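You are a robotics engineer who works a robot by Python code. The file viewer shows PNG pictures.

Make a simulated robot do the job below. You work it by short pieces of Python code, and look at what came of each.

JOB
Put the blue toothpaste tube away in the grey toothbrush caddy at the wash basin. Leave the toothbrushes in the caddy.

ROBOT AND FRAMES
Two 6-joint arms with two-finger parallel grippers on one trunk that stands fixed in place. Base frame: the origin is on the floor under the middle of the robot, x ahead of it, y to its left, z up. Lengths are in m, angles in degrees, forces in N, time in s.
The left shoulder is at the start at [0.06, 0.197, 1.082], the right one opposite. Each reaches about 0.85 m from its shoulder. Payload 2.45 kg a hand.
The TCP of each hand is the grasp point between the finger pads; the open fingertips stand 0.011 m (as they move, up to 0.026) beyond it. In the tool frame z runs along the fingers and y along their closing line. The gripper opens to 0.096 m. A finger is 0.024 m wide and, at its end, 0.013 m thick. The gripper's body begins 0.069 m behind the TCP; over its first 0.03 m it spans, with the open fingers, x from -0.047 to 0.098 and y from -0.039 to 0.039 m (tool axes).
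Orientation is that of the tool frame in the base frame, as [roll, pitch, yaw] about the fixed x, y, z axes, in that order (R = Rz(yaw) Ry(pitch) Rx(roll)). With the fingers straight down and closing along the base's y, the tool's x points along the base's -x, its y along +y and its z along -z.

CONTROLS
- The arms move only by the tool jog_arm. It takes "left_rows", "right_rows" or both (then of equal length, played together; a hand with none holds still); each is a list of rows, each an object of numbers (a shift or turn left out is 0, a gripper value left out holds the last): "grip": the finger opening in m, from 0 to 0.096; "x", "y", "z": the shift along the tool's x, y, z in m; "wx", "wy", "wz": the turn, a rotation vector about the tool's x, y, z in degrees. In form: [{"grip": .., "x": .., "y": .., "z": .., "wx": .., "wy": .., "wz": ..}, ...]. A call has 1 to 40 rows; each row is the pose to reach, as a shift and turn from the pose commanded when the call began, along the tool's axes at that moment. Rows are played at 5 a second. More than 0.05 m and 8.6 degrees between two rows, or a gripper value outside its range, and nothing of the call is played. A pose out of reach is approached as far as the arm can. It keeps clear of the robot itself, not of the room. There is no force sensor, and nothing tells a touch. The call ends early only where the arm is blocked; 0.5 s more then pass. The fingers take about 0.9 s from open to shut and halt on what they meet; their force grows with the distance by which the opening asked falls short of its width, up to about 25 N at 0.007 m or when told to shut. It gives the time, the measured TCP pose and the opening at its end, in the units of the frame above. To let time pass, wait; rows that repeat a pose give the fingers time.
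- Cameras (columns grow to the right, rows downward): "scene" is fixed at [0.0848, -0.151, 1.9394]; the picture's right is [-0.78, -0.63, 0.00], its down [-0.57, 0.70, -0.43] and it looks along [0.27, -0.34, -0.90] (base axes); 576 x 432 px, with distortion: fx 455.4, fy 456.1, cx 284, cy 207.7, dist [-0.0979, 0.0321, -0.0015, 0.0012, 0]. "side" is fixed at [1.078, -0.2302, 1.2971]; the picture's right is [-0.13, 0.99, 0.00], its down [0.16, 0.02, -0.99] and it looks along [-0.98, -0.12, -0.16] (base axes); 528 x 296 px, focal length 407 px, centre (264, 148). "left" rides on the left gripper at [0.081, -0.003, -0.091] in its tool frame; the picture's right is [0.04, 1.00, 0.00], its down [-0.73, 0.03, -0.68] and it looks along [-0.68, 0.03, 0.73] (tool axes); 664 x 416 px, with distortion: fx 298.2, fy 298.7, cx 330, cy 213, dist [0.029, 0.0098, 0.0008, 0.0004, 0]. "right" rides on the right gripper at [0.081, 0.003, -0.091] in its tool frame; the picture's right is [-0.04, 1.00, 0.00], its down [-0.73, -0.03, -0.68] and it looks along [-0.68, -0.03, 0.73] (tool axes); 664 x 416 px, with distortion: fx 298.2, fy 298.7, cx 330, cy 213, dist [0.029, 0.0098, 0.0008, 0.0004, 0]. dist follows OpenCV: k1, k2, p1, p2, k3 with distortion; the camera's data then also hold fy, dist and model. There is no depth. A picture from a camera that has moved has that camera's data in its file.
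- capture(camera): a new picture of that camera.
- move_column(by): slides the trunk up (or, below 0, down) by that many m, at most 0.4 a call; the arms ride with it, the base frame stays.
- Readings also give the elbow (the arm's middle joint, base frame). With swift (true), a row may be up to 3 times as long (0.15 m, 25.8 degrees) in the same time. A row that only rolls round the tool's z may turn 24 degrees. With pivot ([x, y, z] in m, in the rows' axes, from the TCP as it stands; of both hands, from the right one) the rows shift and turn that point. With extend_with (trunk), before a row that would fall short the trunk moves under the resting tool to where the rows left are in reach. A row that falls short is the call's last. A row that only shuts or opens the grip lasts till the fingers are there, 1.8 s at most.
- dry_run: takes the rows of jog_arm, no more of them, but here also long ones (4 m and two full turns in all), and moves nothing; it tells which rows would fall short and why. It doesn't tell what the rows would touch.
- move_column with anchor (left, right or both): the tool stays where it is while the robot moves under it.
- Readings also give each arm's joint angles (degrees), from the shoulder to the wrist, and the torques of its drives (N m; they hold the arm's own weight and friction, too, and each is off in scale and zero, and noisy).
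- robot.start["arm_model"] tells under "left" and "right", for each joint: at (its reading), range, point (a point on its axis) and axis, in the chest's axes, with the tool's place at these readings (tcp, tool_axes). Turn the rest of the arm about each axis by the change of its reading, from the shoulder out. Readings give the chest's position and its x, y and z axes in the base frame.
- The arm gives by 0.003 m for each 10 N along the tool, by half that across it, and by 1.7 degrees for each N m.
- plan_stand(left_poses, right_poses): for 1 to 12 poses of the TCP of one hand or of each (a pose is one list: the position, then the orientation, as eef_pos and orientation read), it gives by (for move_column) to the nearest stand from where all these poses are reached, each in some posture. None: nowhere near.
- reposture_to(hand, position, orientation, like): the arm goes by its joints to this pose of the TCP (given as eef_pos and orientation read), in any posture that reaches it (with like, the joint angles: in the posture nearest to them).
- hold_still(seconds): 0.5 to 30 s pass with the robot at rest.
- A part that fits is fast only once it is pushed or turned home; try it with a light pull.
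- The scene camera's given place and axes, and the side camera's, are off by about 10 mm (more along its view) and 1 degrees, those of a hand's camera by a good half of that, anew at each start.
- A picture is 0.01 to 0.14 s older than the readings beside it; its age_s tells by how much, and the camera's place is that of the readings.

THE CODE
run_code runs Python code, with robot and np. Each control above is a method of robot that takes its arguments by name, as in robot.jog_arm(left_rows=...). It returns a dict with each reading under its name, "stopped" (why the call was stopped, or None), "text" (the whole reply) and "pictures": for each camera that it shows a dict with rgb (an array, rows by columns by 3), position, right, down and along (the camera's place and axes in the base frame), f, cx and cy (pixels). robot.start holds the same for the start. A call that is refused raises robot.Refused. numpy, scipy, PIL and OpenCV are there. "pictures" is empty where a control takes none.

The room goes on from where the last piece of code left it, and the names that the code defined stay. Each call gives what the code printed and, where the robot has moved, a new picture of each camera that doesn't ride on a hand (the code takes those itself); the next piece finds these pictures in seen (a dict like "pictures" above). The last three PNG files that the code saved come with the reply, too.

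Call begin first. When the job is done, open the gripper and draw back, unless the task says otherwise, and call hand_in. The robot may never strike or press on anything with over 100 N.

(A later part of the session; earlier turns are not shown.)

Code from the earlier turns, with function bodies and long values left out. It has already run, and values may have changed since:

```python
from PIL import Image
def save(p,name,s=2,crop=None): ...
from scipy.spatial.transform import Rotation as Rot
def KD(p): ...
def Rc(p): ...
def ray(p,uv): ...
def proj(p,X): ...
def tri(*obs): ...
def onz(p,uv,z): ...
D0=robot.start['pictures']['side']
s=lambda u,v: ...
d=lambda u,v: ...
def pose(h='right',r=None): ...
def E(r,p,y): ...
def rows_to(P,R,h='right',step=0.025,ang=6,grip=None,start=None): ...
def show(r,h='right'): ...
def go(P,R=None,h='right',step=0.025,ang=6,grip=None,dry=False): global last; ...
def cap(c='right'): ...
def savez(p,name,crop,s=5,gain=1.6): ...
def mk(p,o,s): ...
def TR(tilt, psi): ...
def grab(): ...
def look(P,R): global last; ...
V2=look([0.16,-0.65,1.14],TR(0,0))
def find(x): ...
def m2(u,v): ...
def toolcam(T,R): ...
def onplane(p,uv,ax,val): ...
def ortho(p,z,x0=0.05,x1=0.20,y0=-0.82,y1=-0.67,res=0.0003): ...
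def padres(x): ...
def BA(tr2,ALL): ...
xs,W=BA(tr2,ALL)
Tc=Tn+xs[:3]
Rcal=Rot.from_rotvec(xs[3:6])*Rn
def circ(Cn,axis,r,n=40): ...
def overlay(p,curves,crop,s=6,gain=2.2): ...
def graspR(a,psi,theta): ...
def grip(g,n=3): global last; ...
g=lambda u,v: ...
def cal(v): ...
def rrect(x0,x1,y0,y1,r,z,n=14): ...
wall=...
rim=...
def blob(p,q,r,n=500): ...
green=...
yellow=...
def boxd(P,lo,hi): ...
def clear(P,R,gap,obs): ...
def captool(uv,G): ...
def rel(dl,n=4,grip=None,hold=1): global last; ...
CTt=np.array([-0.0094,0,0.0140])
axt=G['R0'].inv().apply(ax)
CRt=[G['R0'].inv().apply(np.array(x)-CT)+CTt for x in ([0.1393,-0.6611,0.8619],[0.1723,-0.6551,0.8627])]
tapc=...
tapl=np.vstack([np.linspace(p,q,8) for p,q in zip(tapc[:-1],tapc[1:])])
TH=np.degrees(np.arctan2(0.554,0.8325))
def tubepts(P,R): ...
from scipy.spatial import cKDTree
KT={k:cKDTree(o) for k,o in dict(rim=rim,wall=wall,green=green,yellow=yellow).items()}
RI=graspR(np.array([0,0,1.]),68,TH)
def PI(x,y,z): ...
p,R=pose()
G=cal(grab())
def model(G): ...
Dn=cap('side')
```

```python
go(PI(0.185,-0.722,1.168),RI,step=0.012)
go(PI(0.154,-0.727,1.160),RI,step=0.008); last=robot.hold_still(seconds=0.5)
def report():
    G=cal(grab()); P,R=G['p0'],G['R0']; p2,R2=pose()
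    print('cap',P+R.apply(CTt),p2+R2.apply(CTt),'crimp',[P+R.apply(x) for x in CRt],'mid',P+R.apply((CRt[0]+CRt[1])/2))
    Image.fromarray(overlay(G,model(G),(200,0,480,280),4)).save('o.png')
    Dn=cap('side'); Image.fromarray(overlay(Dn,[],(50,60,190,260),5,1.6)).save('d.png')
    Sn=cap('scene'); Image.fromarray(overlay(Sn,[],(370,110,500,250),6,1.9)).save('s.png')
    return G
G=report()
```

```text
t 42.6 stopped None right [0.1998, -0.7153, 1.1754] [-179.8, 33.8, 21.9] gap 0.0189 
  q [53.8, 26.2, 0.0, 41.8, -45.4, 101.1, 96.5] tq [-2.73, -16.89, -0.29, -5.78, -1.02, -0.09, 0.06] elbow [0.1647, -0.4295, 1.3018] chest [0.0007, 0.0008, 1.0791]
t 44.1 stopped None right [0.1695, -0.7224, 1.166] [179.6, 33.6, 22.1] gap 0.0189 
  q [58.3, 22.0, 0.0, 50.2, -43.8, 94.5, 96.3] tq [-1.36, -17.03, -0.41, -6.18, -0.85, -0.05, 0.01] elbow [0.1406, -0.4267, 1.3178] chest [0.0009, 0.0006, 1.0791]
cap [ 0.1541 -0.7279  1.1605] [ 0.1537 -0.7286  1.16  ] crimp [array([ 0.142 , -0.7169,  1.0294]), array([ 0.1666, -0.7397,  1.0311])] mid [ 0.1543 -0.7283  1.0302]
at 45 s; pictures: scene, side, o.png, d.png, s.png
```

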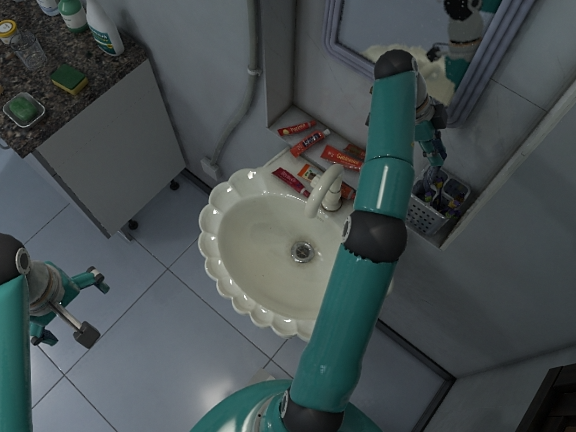

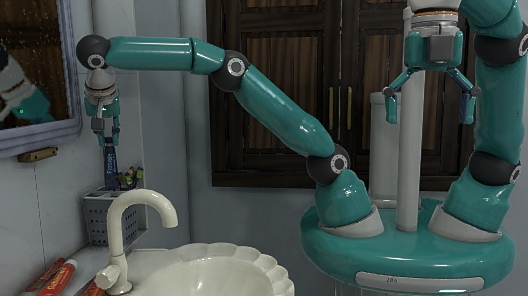

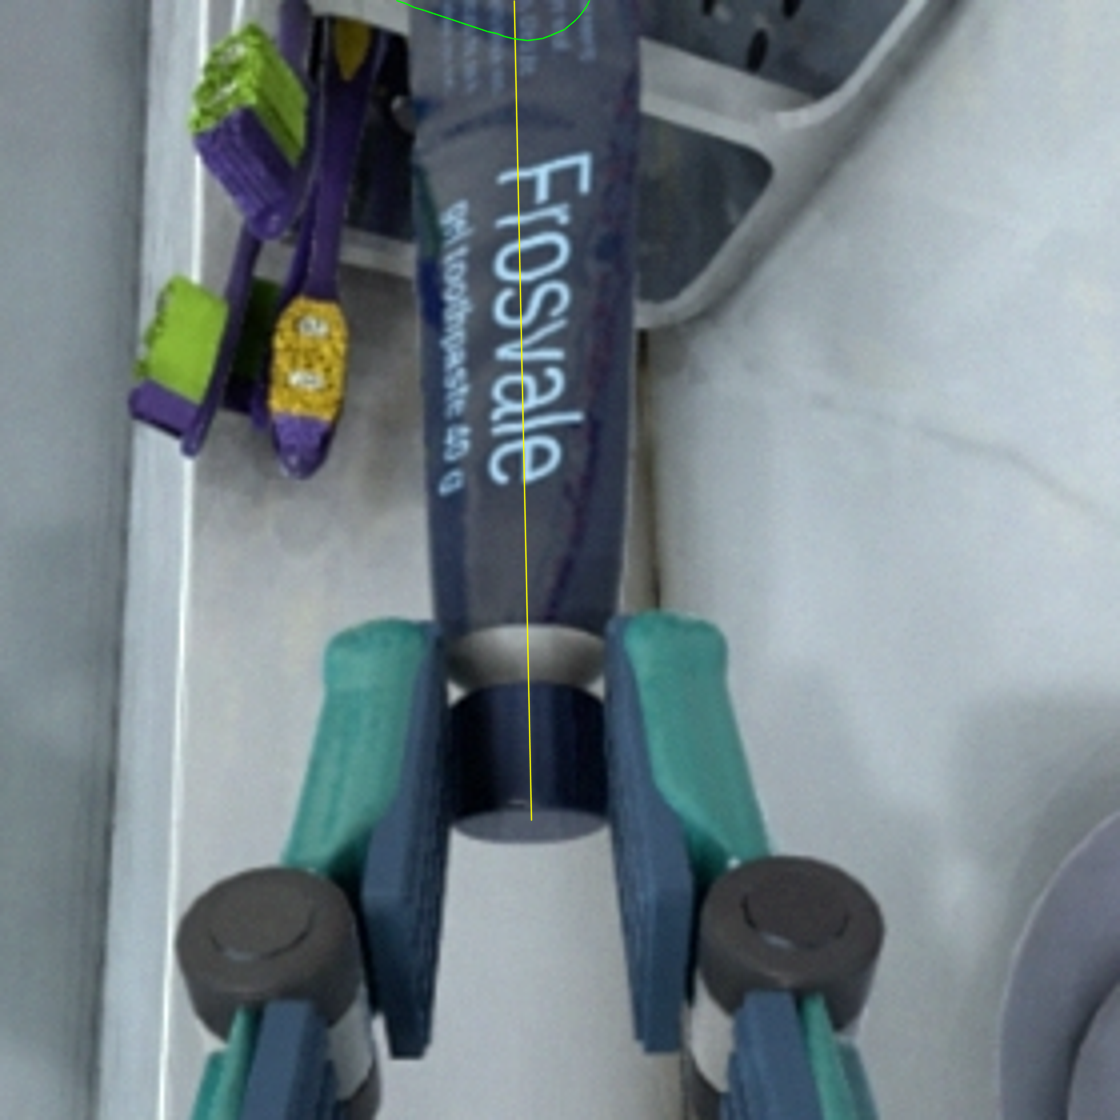

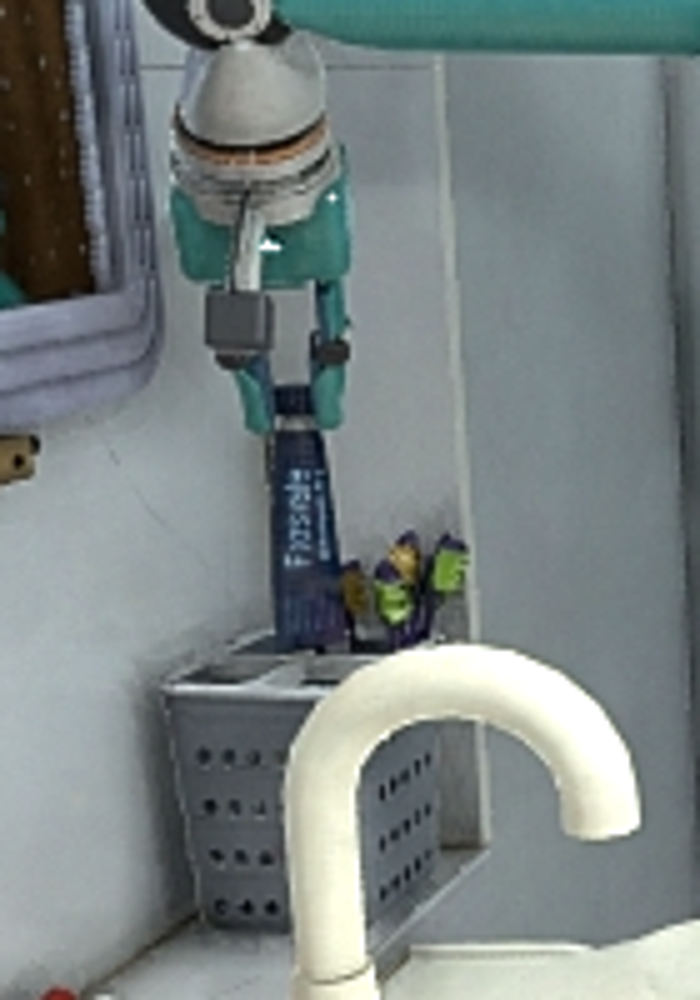

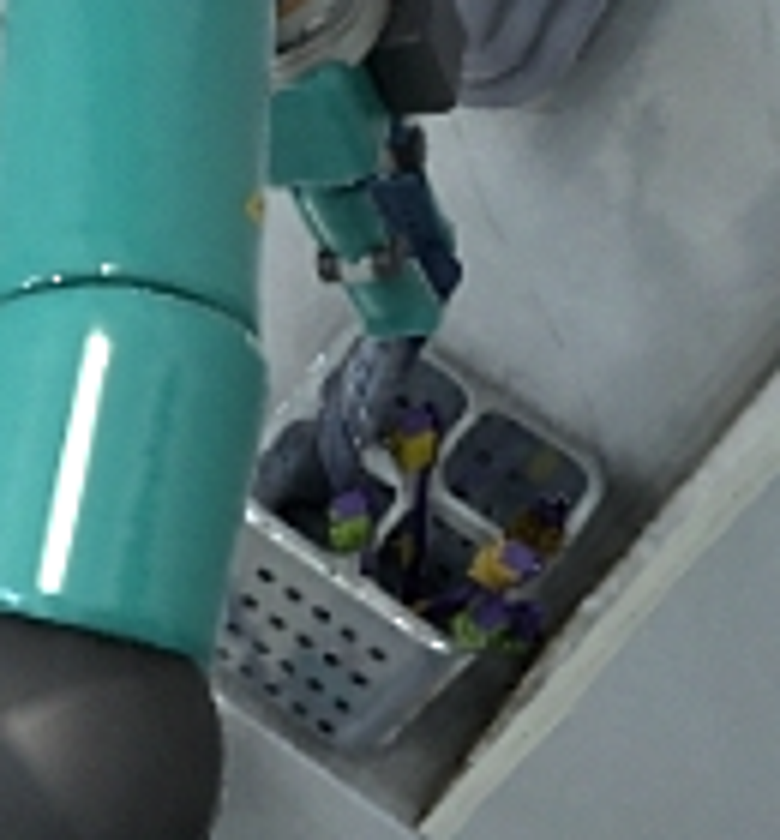

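```python
R=pose()[1]
rel(R.inv().apply([-0.002,0.0015,-0.008]),2,hold=1)
rel(R.inv().apply([0,0,-0.035]),7,hold=2)
G=report()
```

```text
t 45.4 stopped None right [0.167, -0.7197, 1.1582] [179.6, 33.6, 22.1] gap 0.0189 
  q [58.5, 21.0, 0.0, 53.4, -43.6, 92.7, 97.8] tq [-1.53, -16.42, -0.1, -6.28, -0.96, -0.02, 0.08] elbow [0.1408, -0.4245, 1.319] chest [0.0008, 0.0007, 1.0791]
t 47.3 stopped None right [0.1657, -0.7187, 1.1243] [179.9, 33.2, 22.2] gap 0.0189 
  q [59.4, 20.6, 0.0, 60.8, -43.0, 87.1, 101.8] tq [-1.49, -16.55, -0.19, -6.54, -0.82, 0.08, 0.01] elbow [0.1379, -0.421, 1.3211] chest [0.0007, 0.0008, 1.0791]
cap [ 0.1518 -0.7245  1.1177] [ 0.1513 -0.7246  1.1177] crimp [array([ 0.1407, -0.7128,  0.9866]), array([ 0.1653, -0.7356,  0.9883])] mid [ 0.153  -0.7242  0.9875]
at 47 s; pictures: scene, side, o.png, d.png, s.png
```

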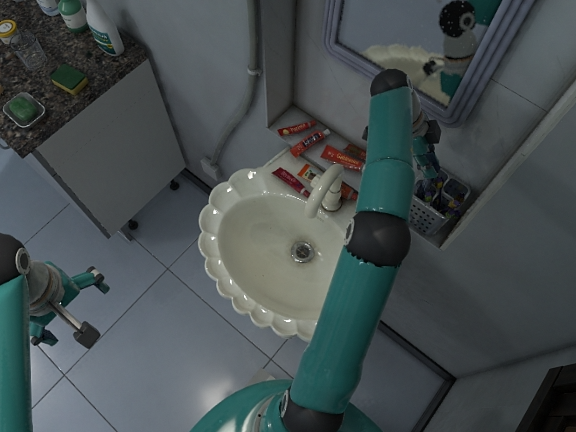

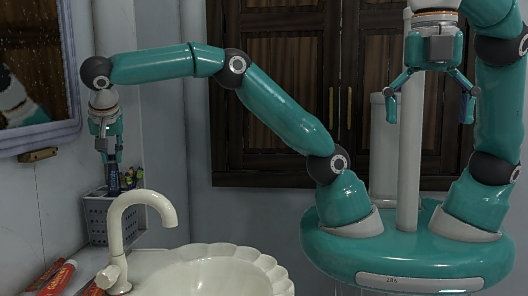

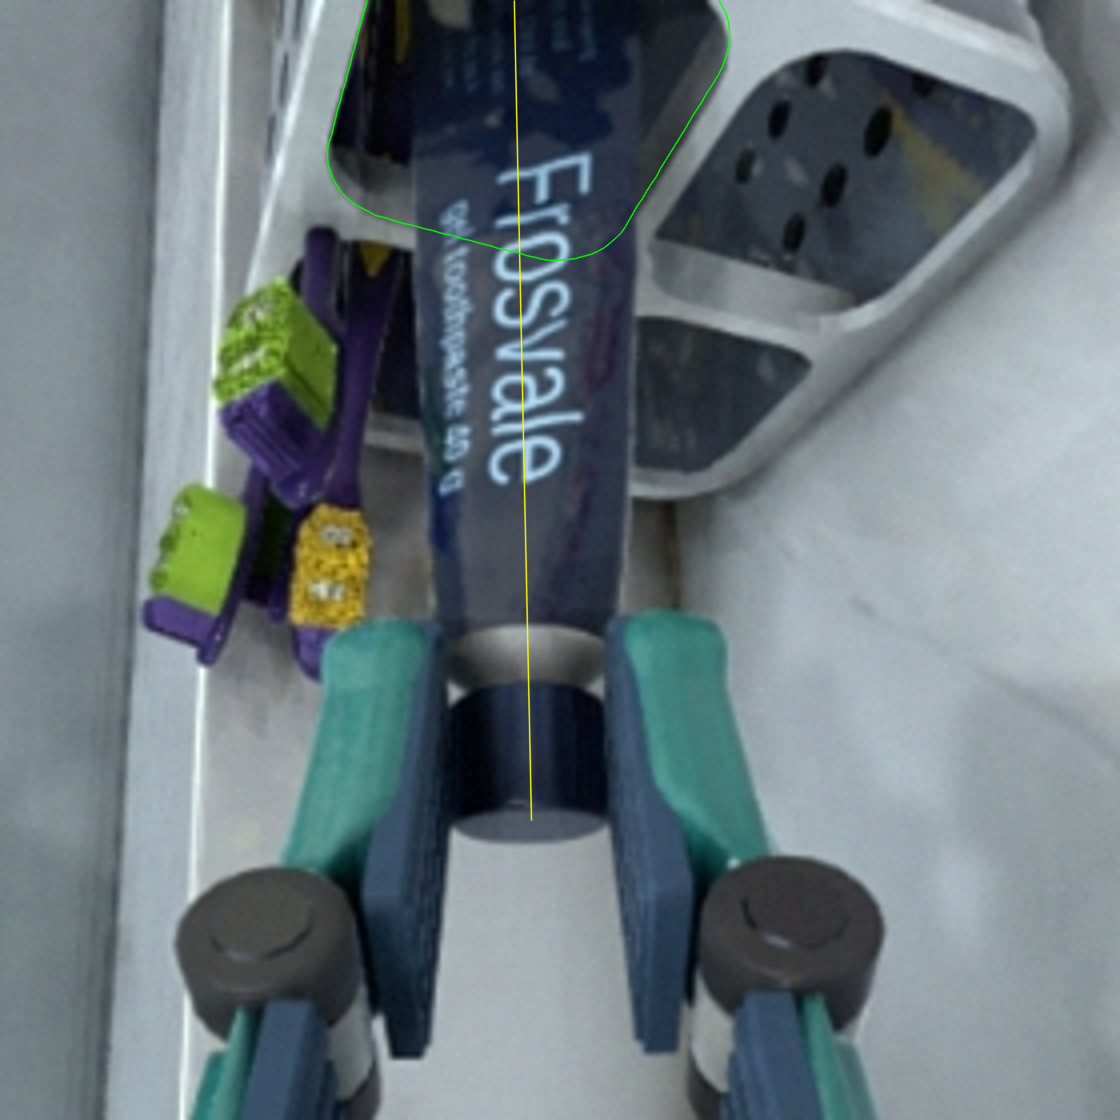

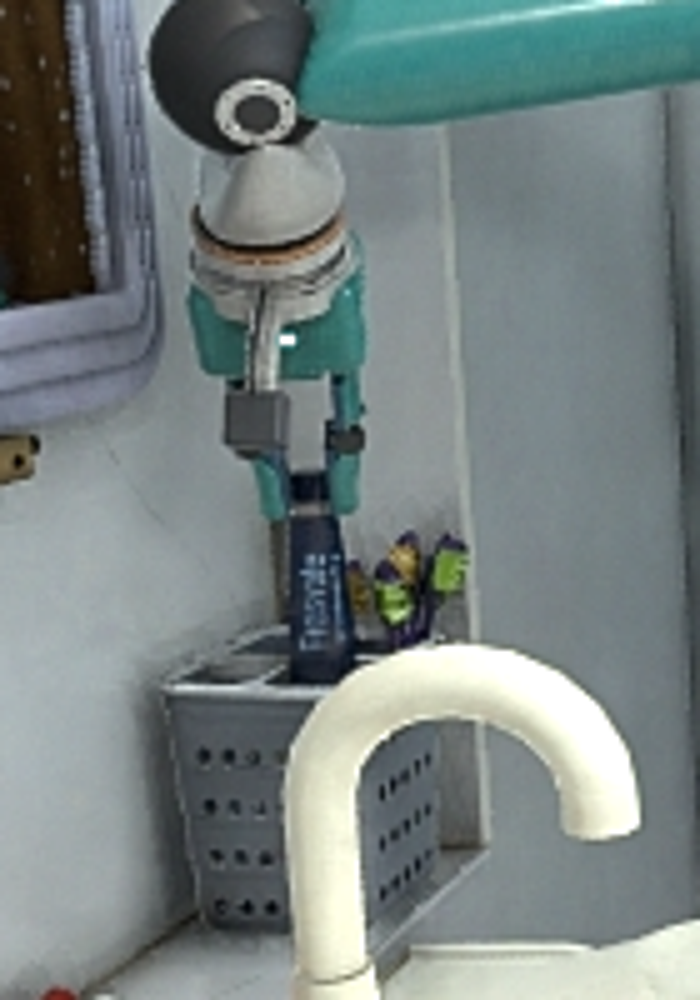

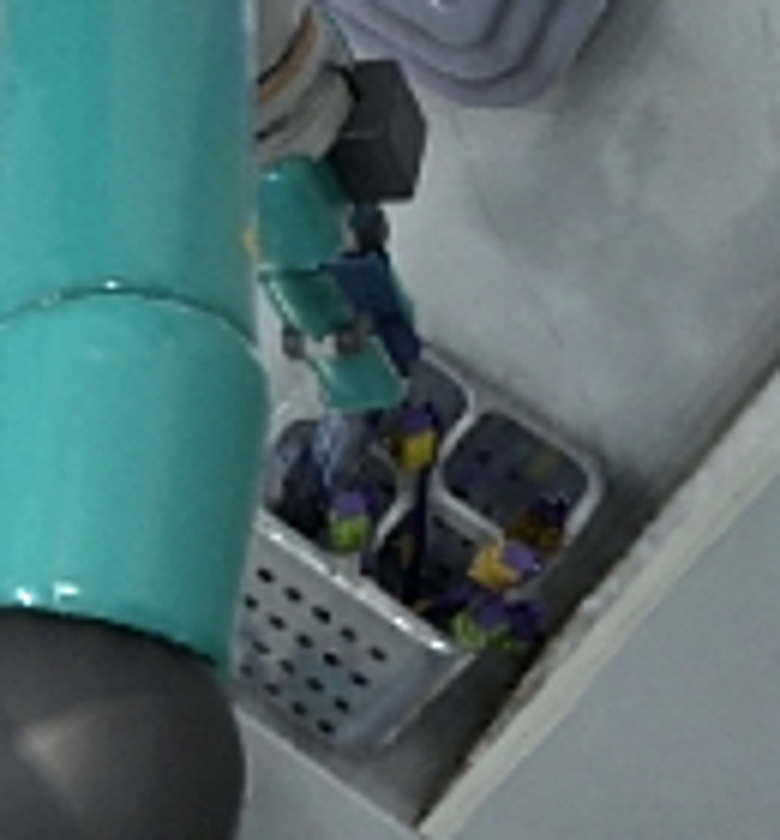

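```python
RJ=Rot.from_euler('y',2.5,degrees=True)*RI
def PJ(x,y,z): return np.array([x,y,z])-RJ.apply(CTt)
go(PJ(0.154,-0.729,1.100),RJ,step=0.005)
go(PJ(0.154,-0.729,1.072),RJ,step=0.005); last=robot.hold_still(seconds=0.5)
G=report()
print([round(clear(G['p0']-[0,0,dz],G['R0'],0.019,o),4) for dz in(0,0.015,0.03) for o in(green,yellow,rim)])
```

```text
t 48.5 stopped None right [0.1689, -0.7266, 1.104] [-179.0, 36.0, 22.6] gap 0.0189 
  q [59.0, 23.7, 0.0, 60.6, -45.8, 87.0, 104.0] tq [-1.34, -16.82, -0.39, -6.36, -0.88, 0.09, 0.03] elbow [0.1463, -0.4306, 1.3074] chest [0.0008, 0.0006, 1.0791]
t 50.2 stopped None right [0.1697, -0.7194, 1.0776] [-179.0, 36.0, 22.5] gap 0.0189 
  q [59.1, 23.5, 0.0, 66.3, -46.1, 83.0, 107.9] tq [-1.67, -17.1, -0.43, -6.09, -0.97, 0.13, 0.1] elbow [0.1455, -0.4285, 1.307] chest [0.0007, 0.0007, 1.0791]
cap [ 0.1565 -0.7267  1.0726] [ 0.155  -0.7252  1.0719] crimp [array([ 0.1383, -0.7153,  0.9422]), array([ 0.1628, -0.7382,  0.9427])] mid [ 0.1505 -0.7268  0.9425]
[np.float64(0.0059), np.float64(0.0131), np.float64(0.037), np.float64(0.0063), np.float64(0.0147), np.float64(0.0221), np.float64(0.0093), np.float64(0.0182), np.float64(0.0071)]
at 51 s; pictures: scene, side, o.png, d.png, s.png
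```

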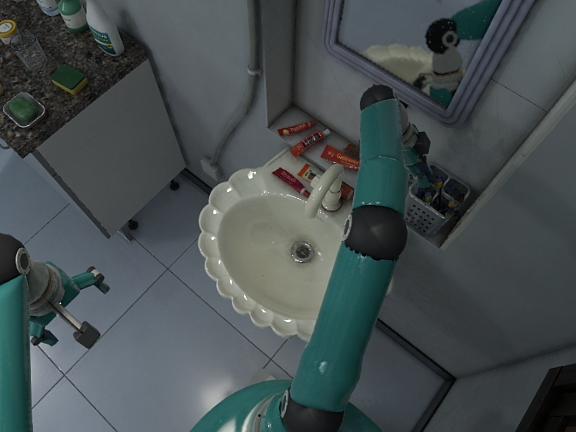

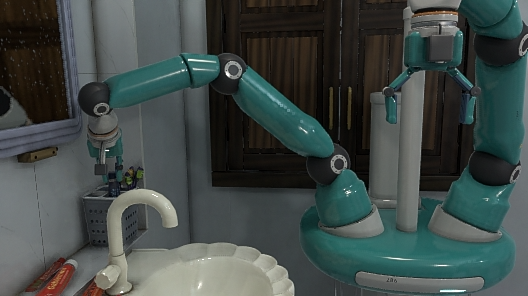

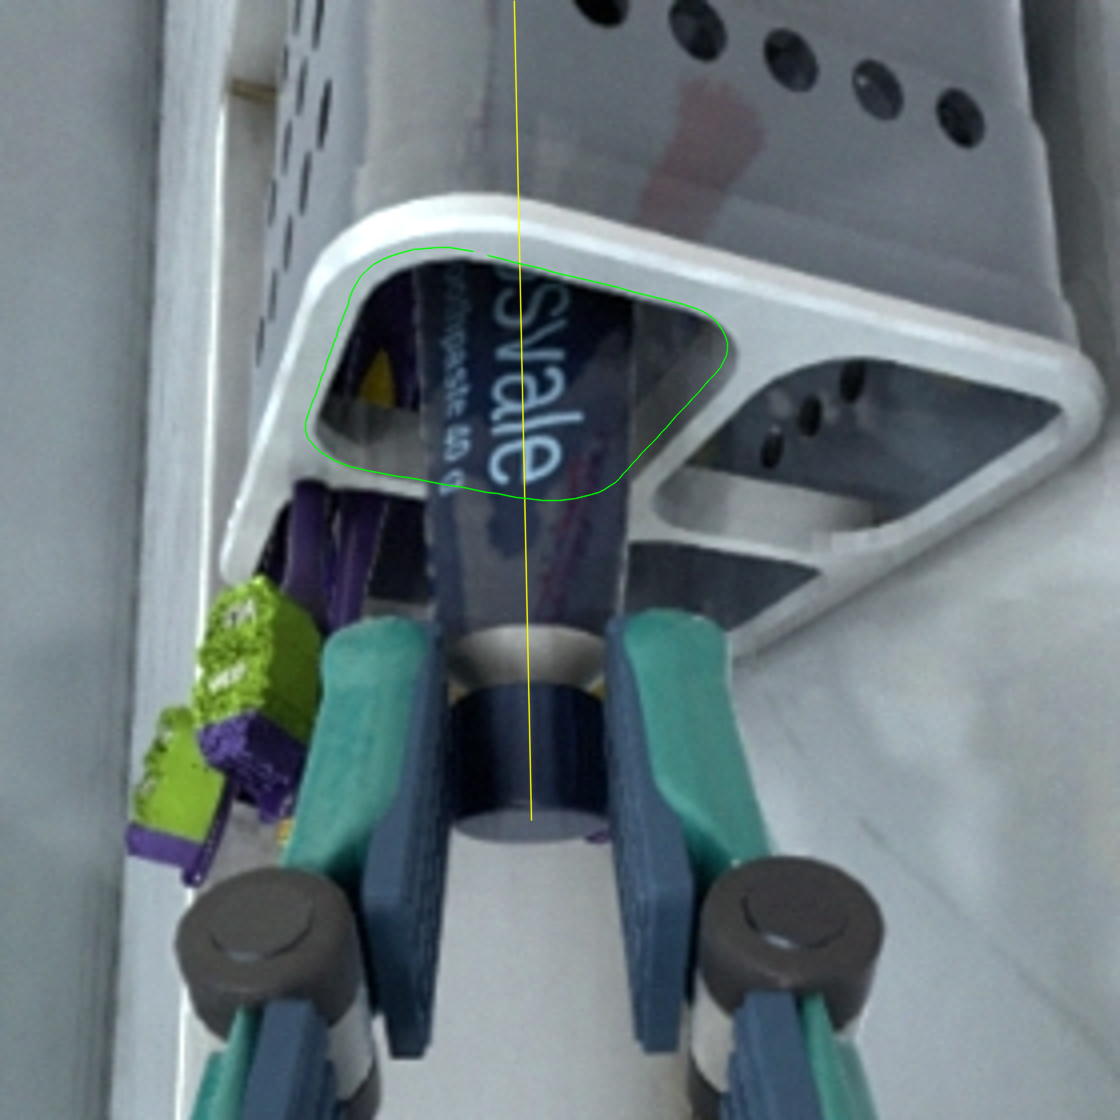

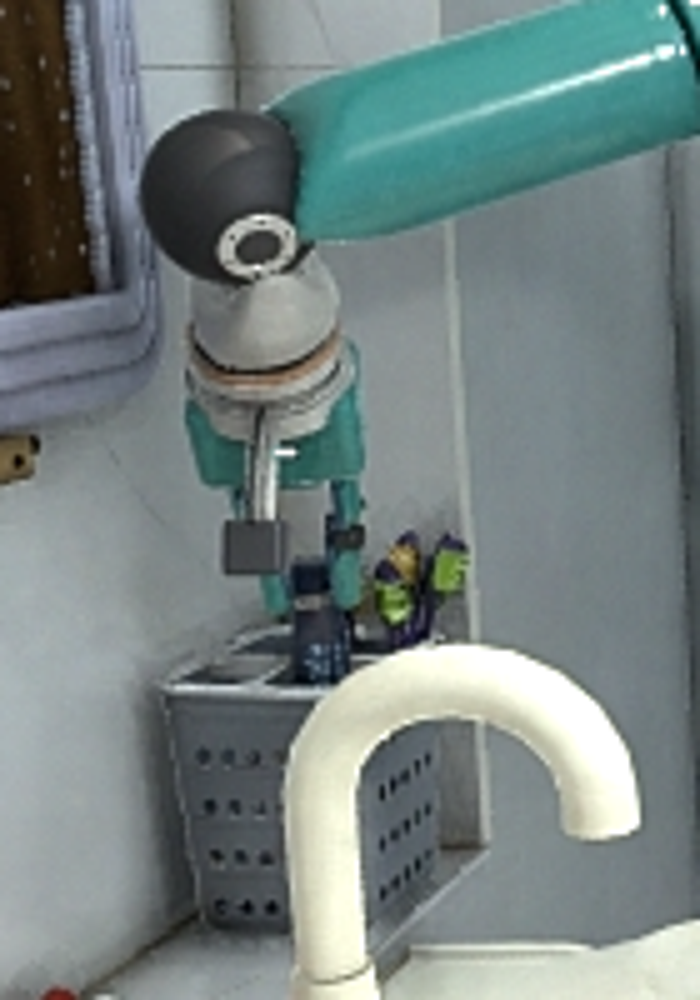

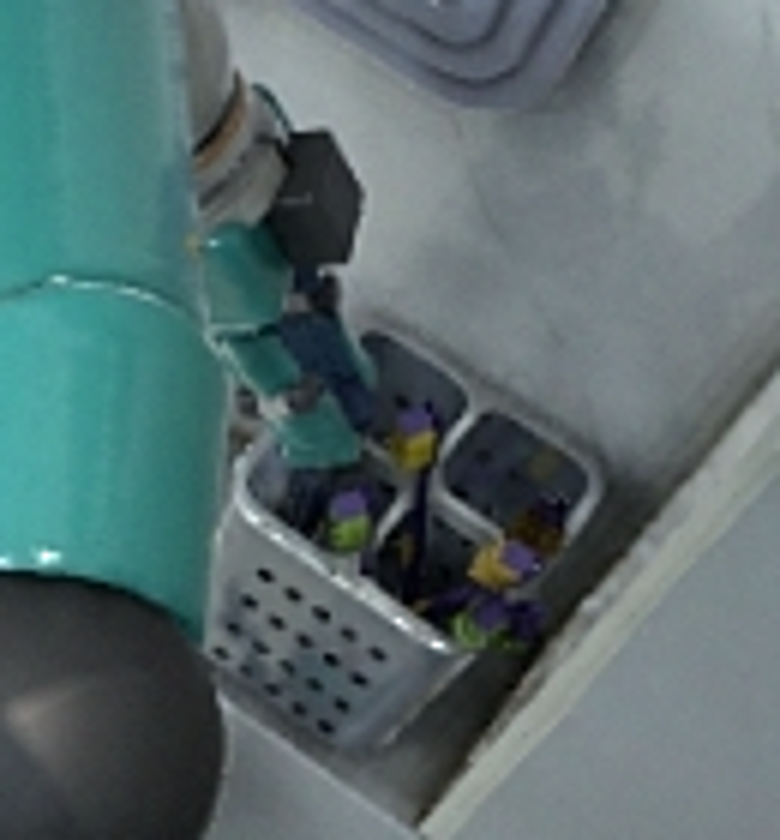

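```python
R=pose()[1]
rel(R.inv().apply([-0.001,-0.002,-0.015]),4,hold=0)
rel(R.inv().apply([-0.001,0,-0.017]),5,hold=2)
G=report()
print([round(clear(G['p0'],G['R0'],gp,o),4) for gp in(0.019,0.027) for o in(green,yellow,rim)])
```

```text
t 51.7 stopped None right [0.1689, -0.7231, 1.062] [-179.0, 36.0, 22.5] gap 0.0189 
  q [59.7, 24.6, 0.0, 67.3, -46.3, 81.1, 109.0] tq [-1.08, -17.39, -0.28, -6.0, -1.01, 0.2, 0.09] elbow [0.1466, -0.437, 1.3026] chest [0.0008, 0.0007, 1.0791]
t 53.2 stopped None right [0.1677, -0.7233, 1.0456] [-179.0, 36.0, 22.5] gap 0.0189 
  q [60.3, 25.0, 0.0, 69.6, -46.6, 78.8, 110.5] tq [-1.6, -17.14, -0.32, -6.5, -0.91, 0.34, 0.05] elbow [0.1479, -0.4404, 1.3041] chest [0.0008, 0.0007, 1.0791]
cap [ 0.1518 -0.728   1.0406] [ 0.153  -0.7291  1.0398] crimp [array([ 0.1337, -0.7168,  0.9102]), array([ 0.1581, -0.7398,  0.9108])] mid [ 0.1459 -0.7283  0.9105]
[np.float64(0.0074), np.float64(0.0146), np.float64(0.0051), np.float64(0.004), np.float64(0.0161), np.float64(0.0051)]
at 53 s; pictures: scene, side, o.png, d.png, s.png
```

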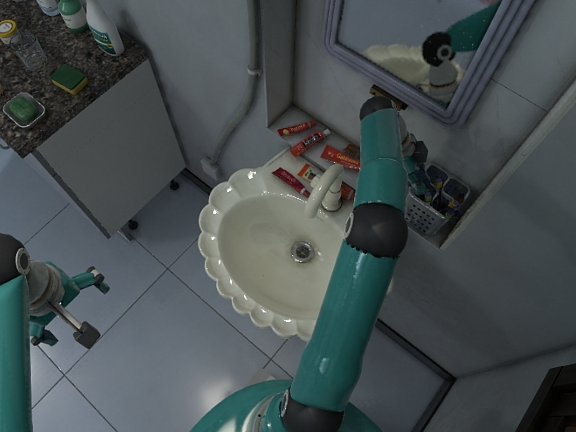

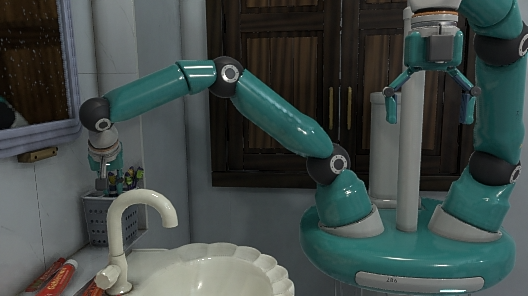

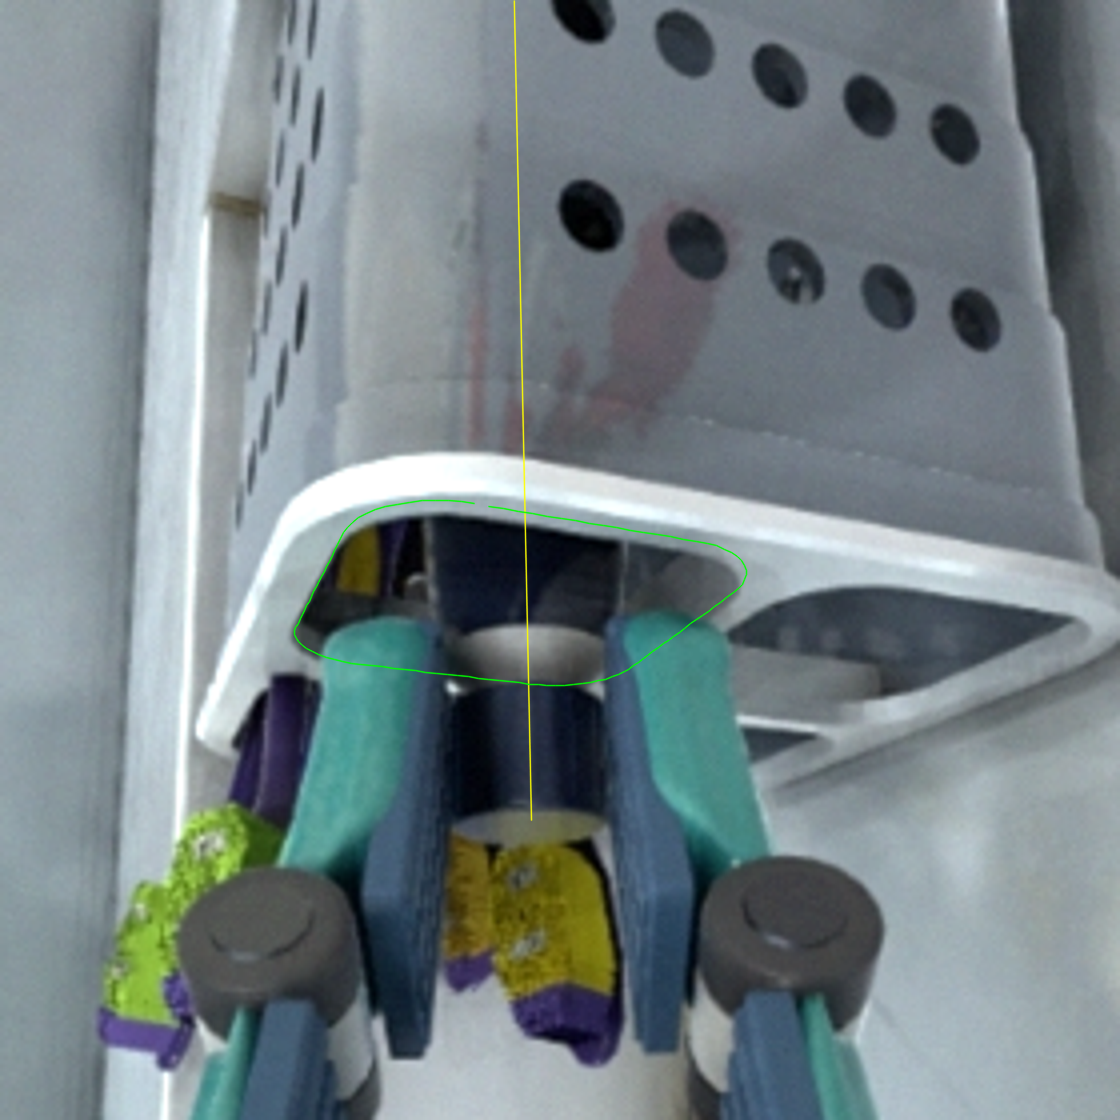

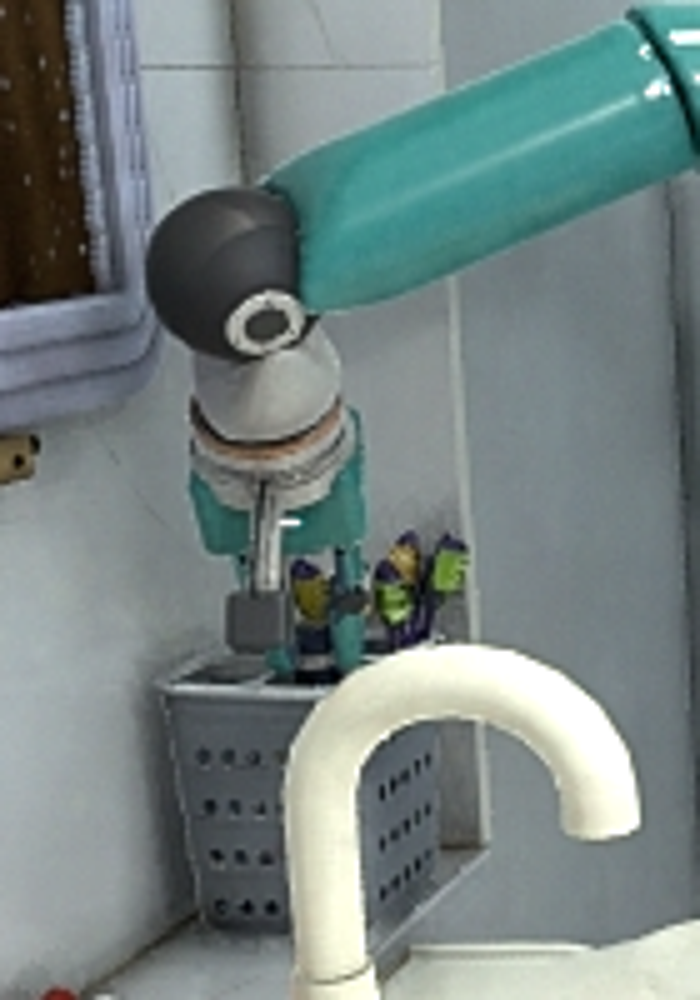

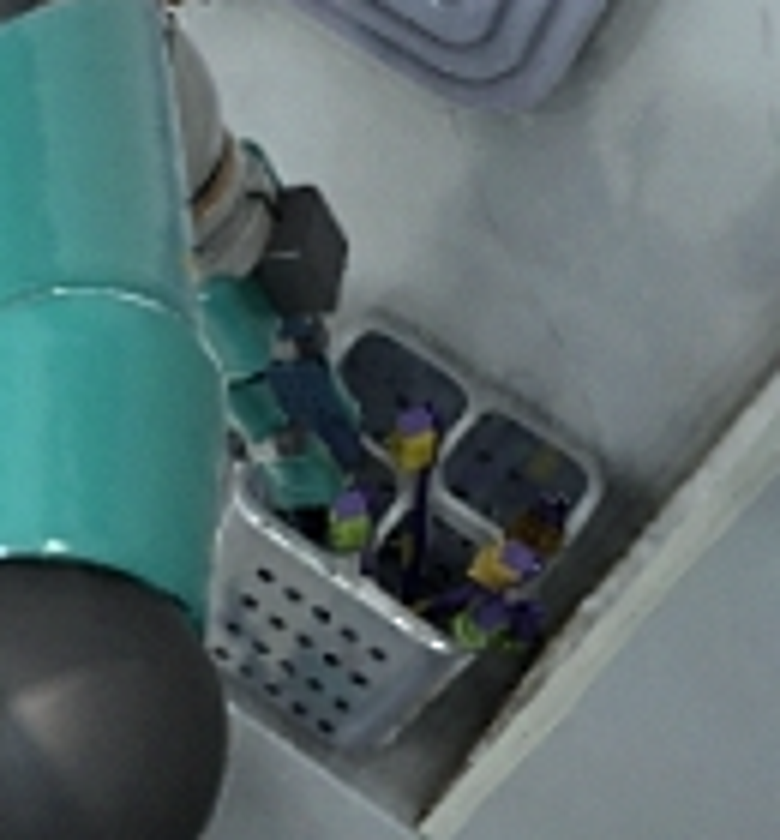

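```python
R=pose()[1]
rel(R.inv().apply([0.001,0,-0.004]),2,hold=2)
last=robot.jog_arm(right_rows=[{'grip':x} for x in (0.012,0.017,0.021,0.025,0.025,0.025,0.025)]); show(last)
last=robot.hold_still(seconds=1.0)
G=report()
```

```text
t 54.1 stopped None right [0.1685, -0.7218, 1.0418] [-179.0, 36.0, 22.5] gap 0.0189 
  q [60.2, 25.4, 0.0, 69.8, -46.7, 78.5, 111.1] tq [-1.57, -17.03, -0.41, -6.28, -0.89, 0.26, 0.02] elbow [0.1488, -0.4399, 1.299] chest [0.0008, 0.0007, 1.0791]
t 56.1 stopped None right [0.1686, -0.7222, 1.0416] [-179.0, 36.2, 22.6] gap 0.0247 
  q [60.2, 25.5, 0.0, 69.6, -46.7, 78.6, 111.0] tq [-1.73, -16.91, -0.3, -6.13, -0.88, 0.25, 0.03] elbow [0.148, -0.438, 1.2953] chest [0.0008, 0.0007, 1.0791]
cap [ 0.154  -0.7293  1.0378] [ 0.1539 -0.7281  1.0358] crimp [array([ 0.1359, -0.718 ,  0.9074]), array([ 0.1603, -0.741 ,  0.9079])] mid [ 0.1481 -0.7295  0.9076]
at 57 s; pictures: scene, side, o.png, d.png, s.png
```

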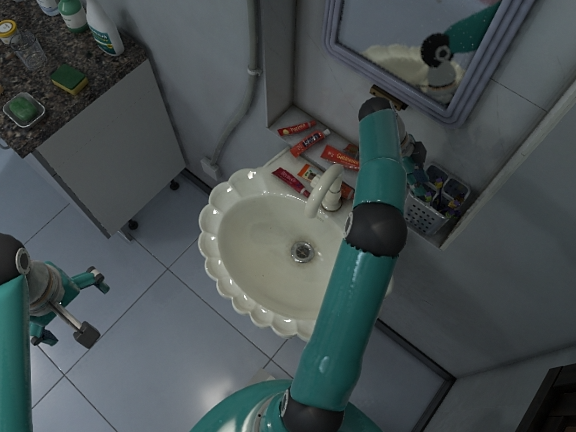

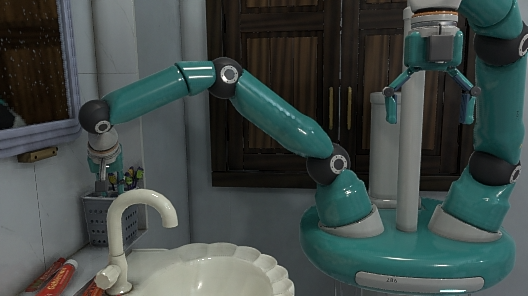

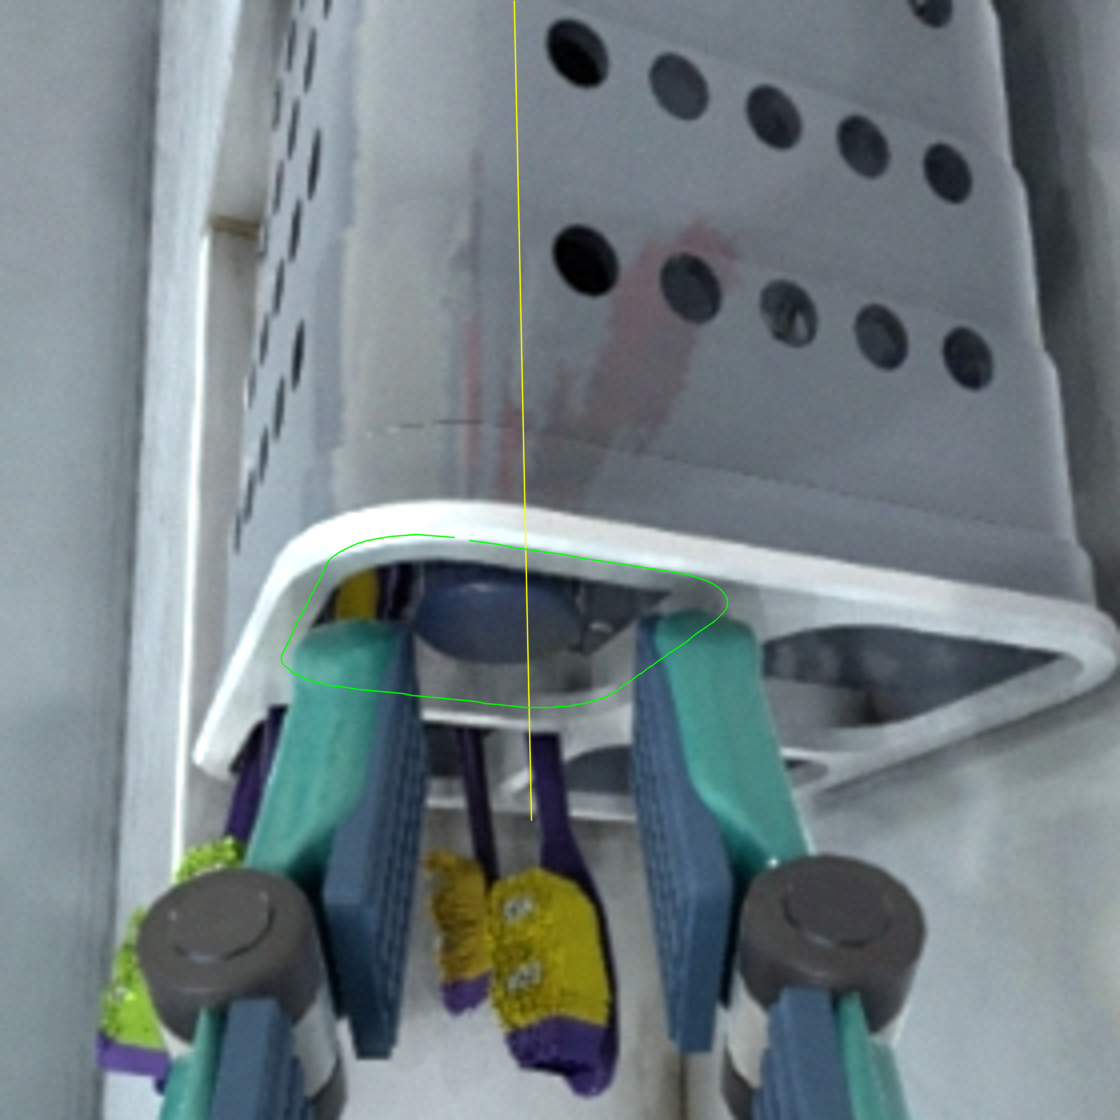

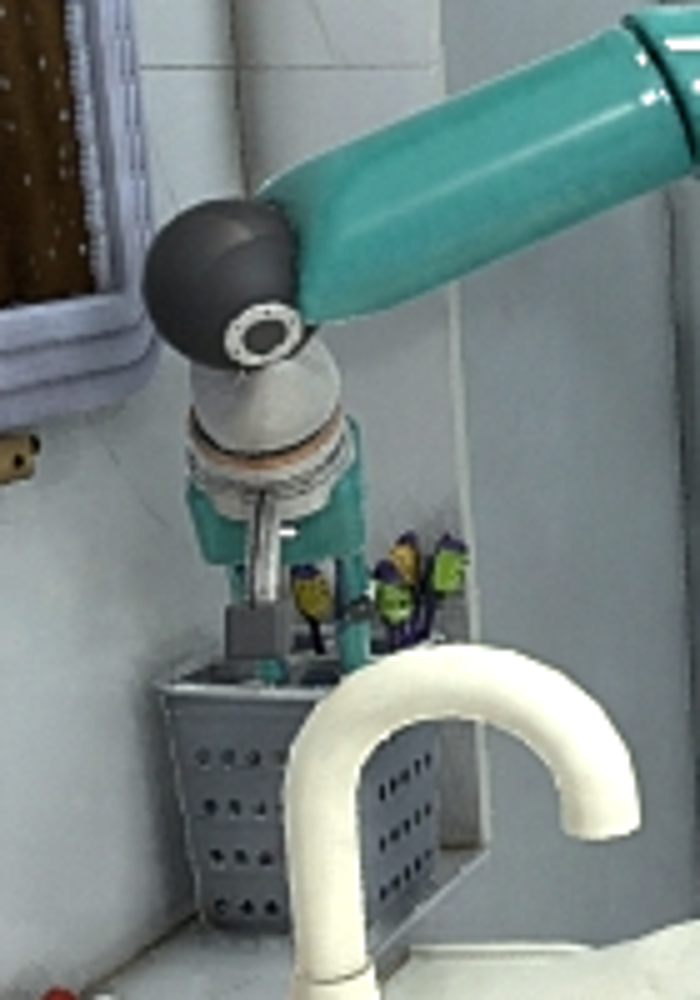

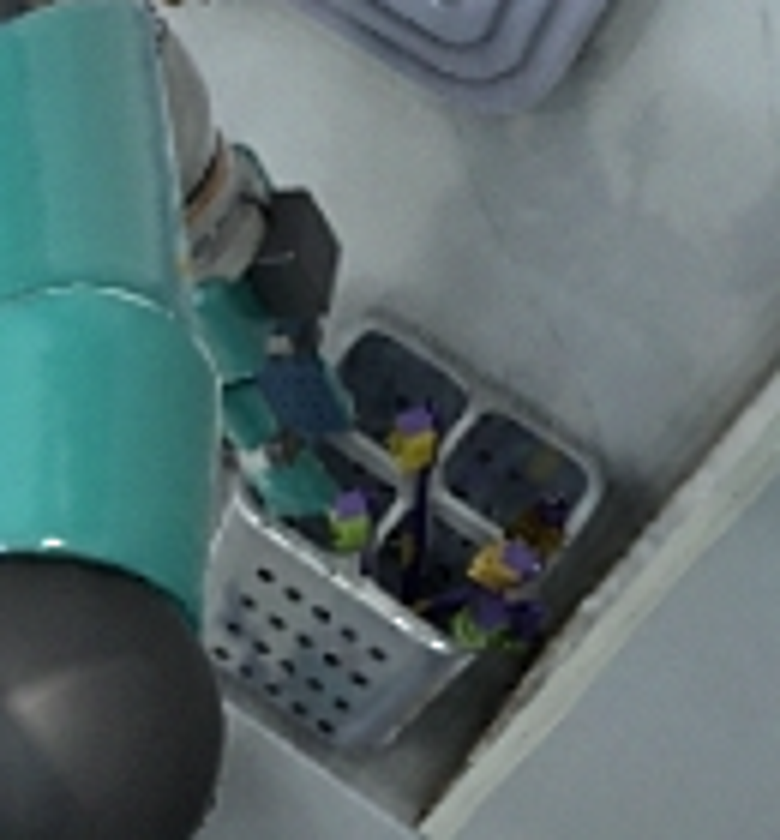

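```python
R=pose()[1]
rel(R.inv().apply([0.012,0.0,0.035]),5,hold=0)
rel(R.inv().apply([0.015,0.015,0.06]),5,hold=0)
go([0.20,-0.65,1.16],TR(10,40),step=0.015,ang=5)
go([0.16,-0.645,1.14],TR(0,0),step=0.015,ang=5,grip=0.096)
last=robot.hold_still(seconds=2.0)
Fv=grab()
Image.fromarray(np.hstack([overlay(V2,[],(190,30,380,260),4,2.0),overlay(Fv,[],(190,30,380,260),4,2.0)])).save('o.png')
save(Fv,'r.png',2)
```

```text
t 58.5 stopped None right [0.1808, -0.7236, 1.0782] [-179.0, 36.0, 22.7] gap 0.0247 
  q [58.1, 25.1, 0.0, 63.7, -46.1, 84.4, 107.8] tq [-1.78, -17.33, -0.28, -6.27, -0.96, 0.22, 0.08] elbow [0.1529, -0.4359, 1.3054] chest [0.0008, 0.0007, 1.0791]
t 60.0 stopped None right [0.1978, -0.7085, 1.1382] [-178.9, 36.1, 22.6] gap 0.0247 
  q [54.0, 23.5, 0.0, 55.4, -46.5, 94.2, 103.5] tq [-1.55, -15.82, -0.35, -6.24, -0.98, 0.16, 0.09] elbow [0.1559, -0.4215, 1.3092] chest [0.0009, 0.0007, 1.0791]
t 62.0 stopped None right [0.1973, -0.6512, 1.1606] [180.0, 10.0, 50.2] gap 0.0247 
  q [61.4, 5.2, 0.0, 72.5, -18.7, 80.9, 69.0] tq [-1.34, -12.69, -0.26, -6.06, -0.33, -0.24, 0.1] elbow [0.0915, -0.3652, 1.3726] chest [0.0007, 0.0005, 1.0791]
t 64.2 stopped None right [0.159, -0.6426, 1.1384] [179.8, 0.0, 90.0] gap 0.0957 
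  q [73.0, 4.9, 0.0, 74.9, -5.6, 81.0, 16.9] tq [-0.22, -14.06, -0.3, -6.3, -0.05, -0.08, 0.06] elbow [0.0773, -0.3677, 1.3701] chest [0.0007, 0.0005, 1.0791]
at 66 s; pictures: scene, side, o.png, r.png
```

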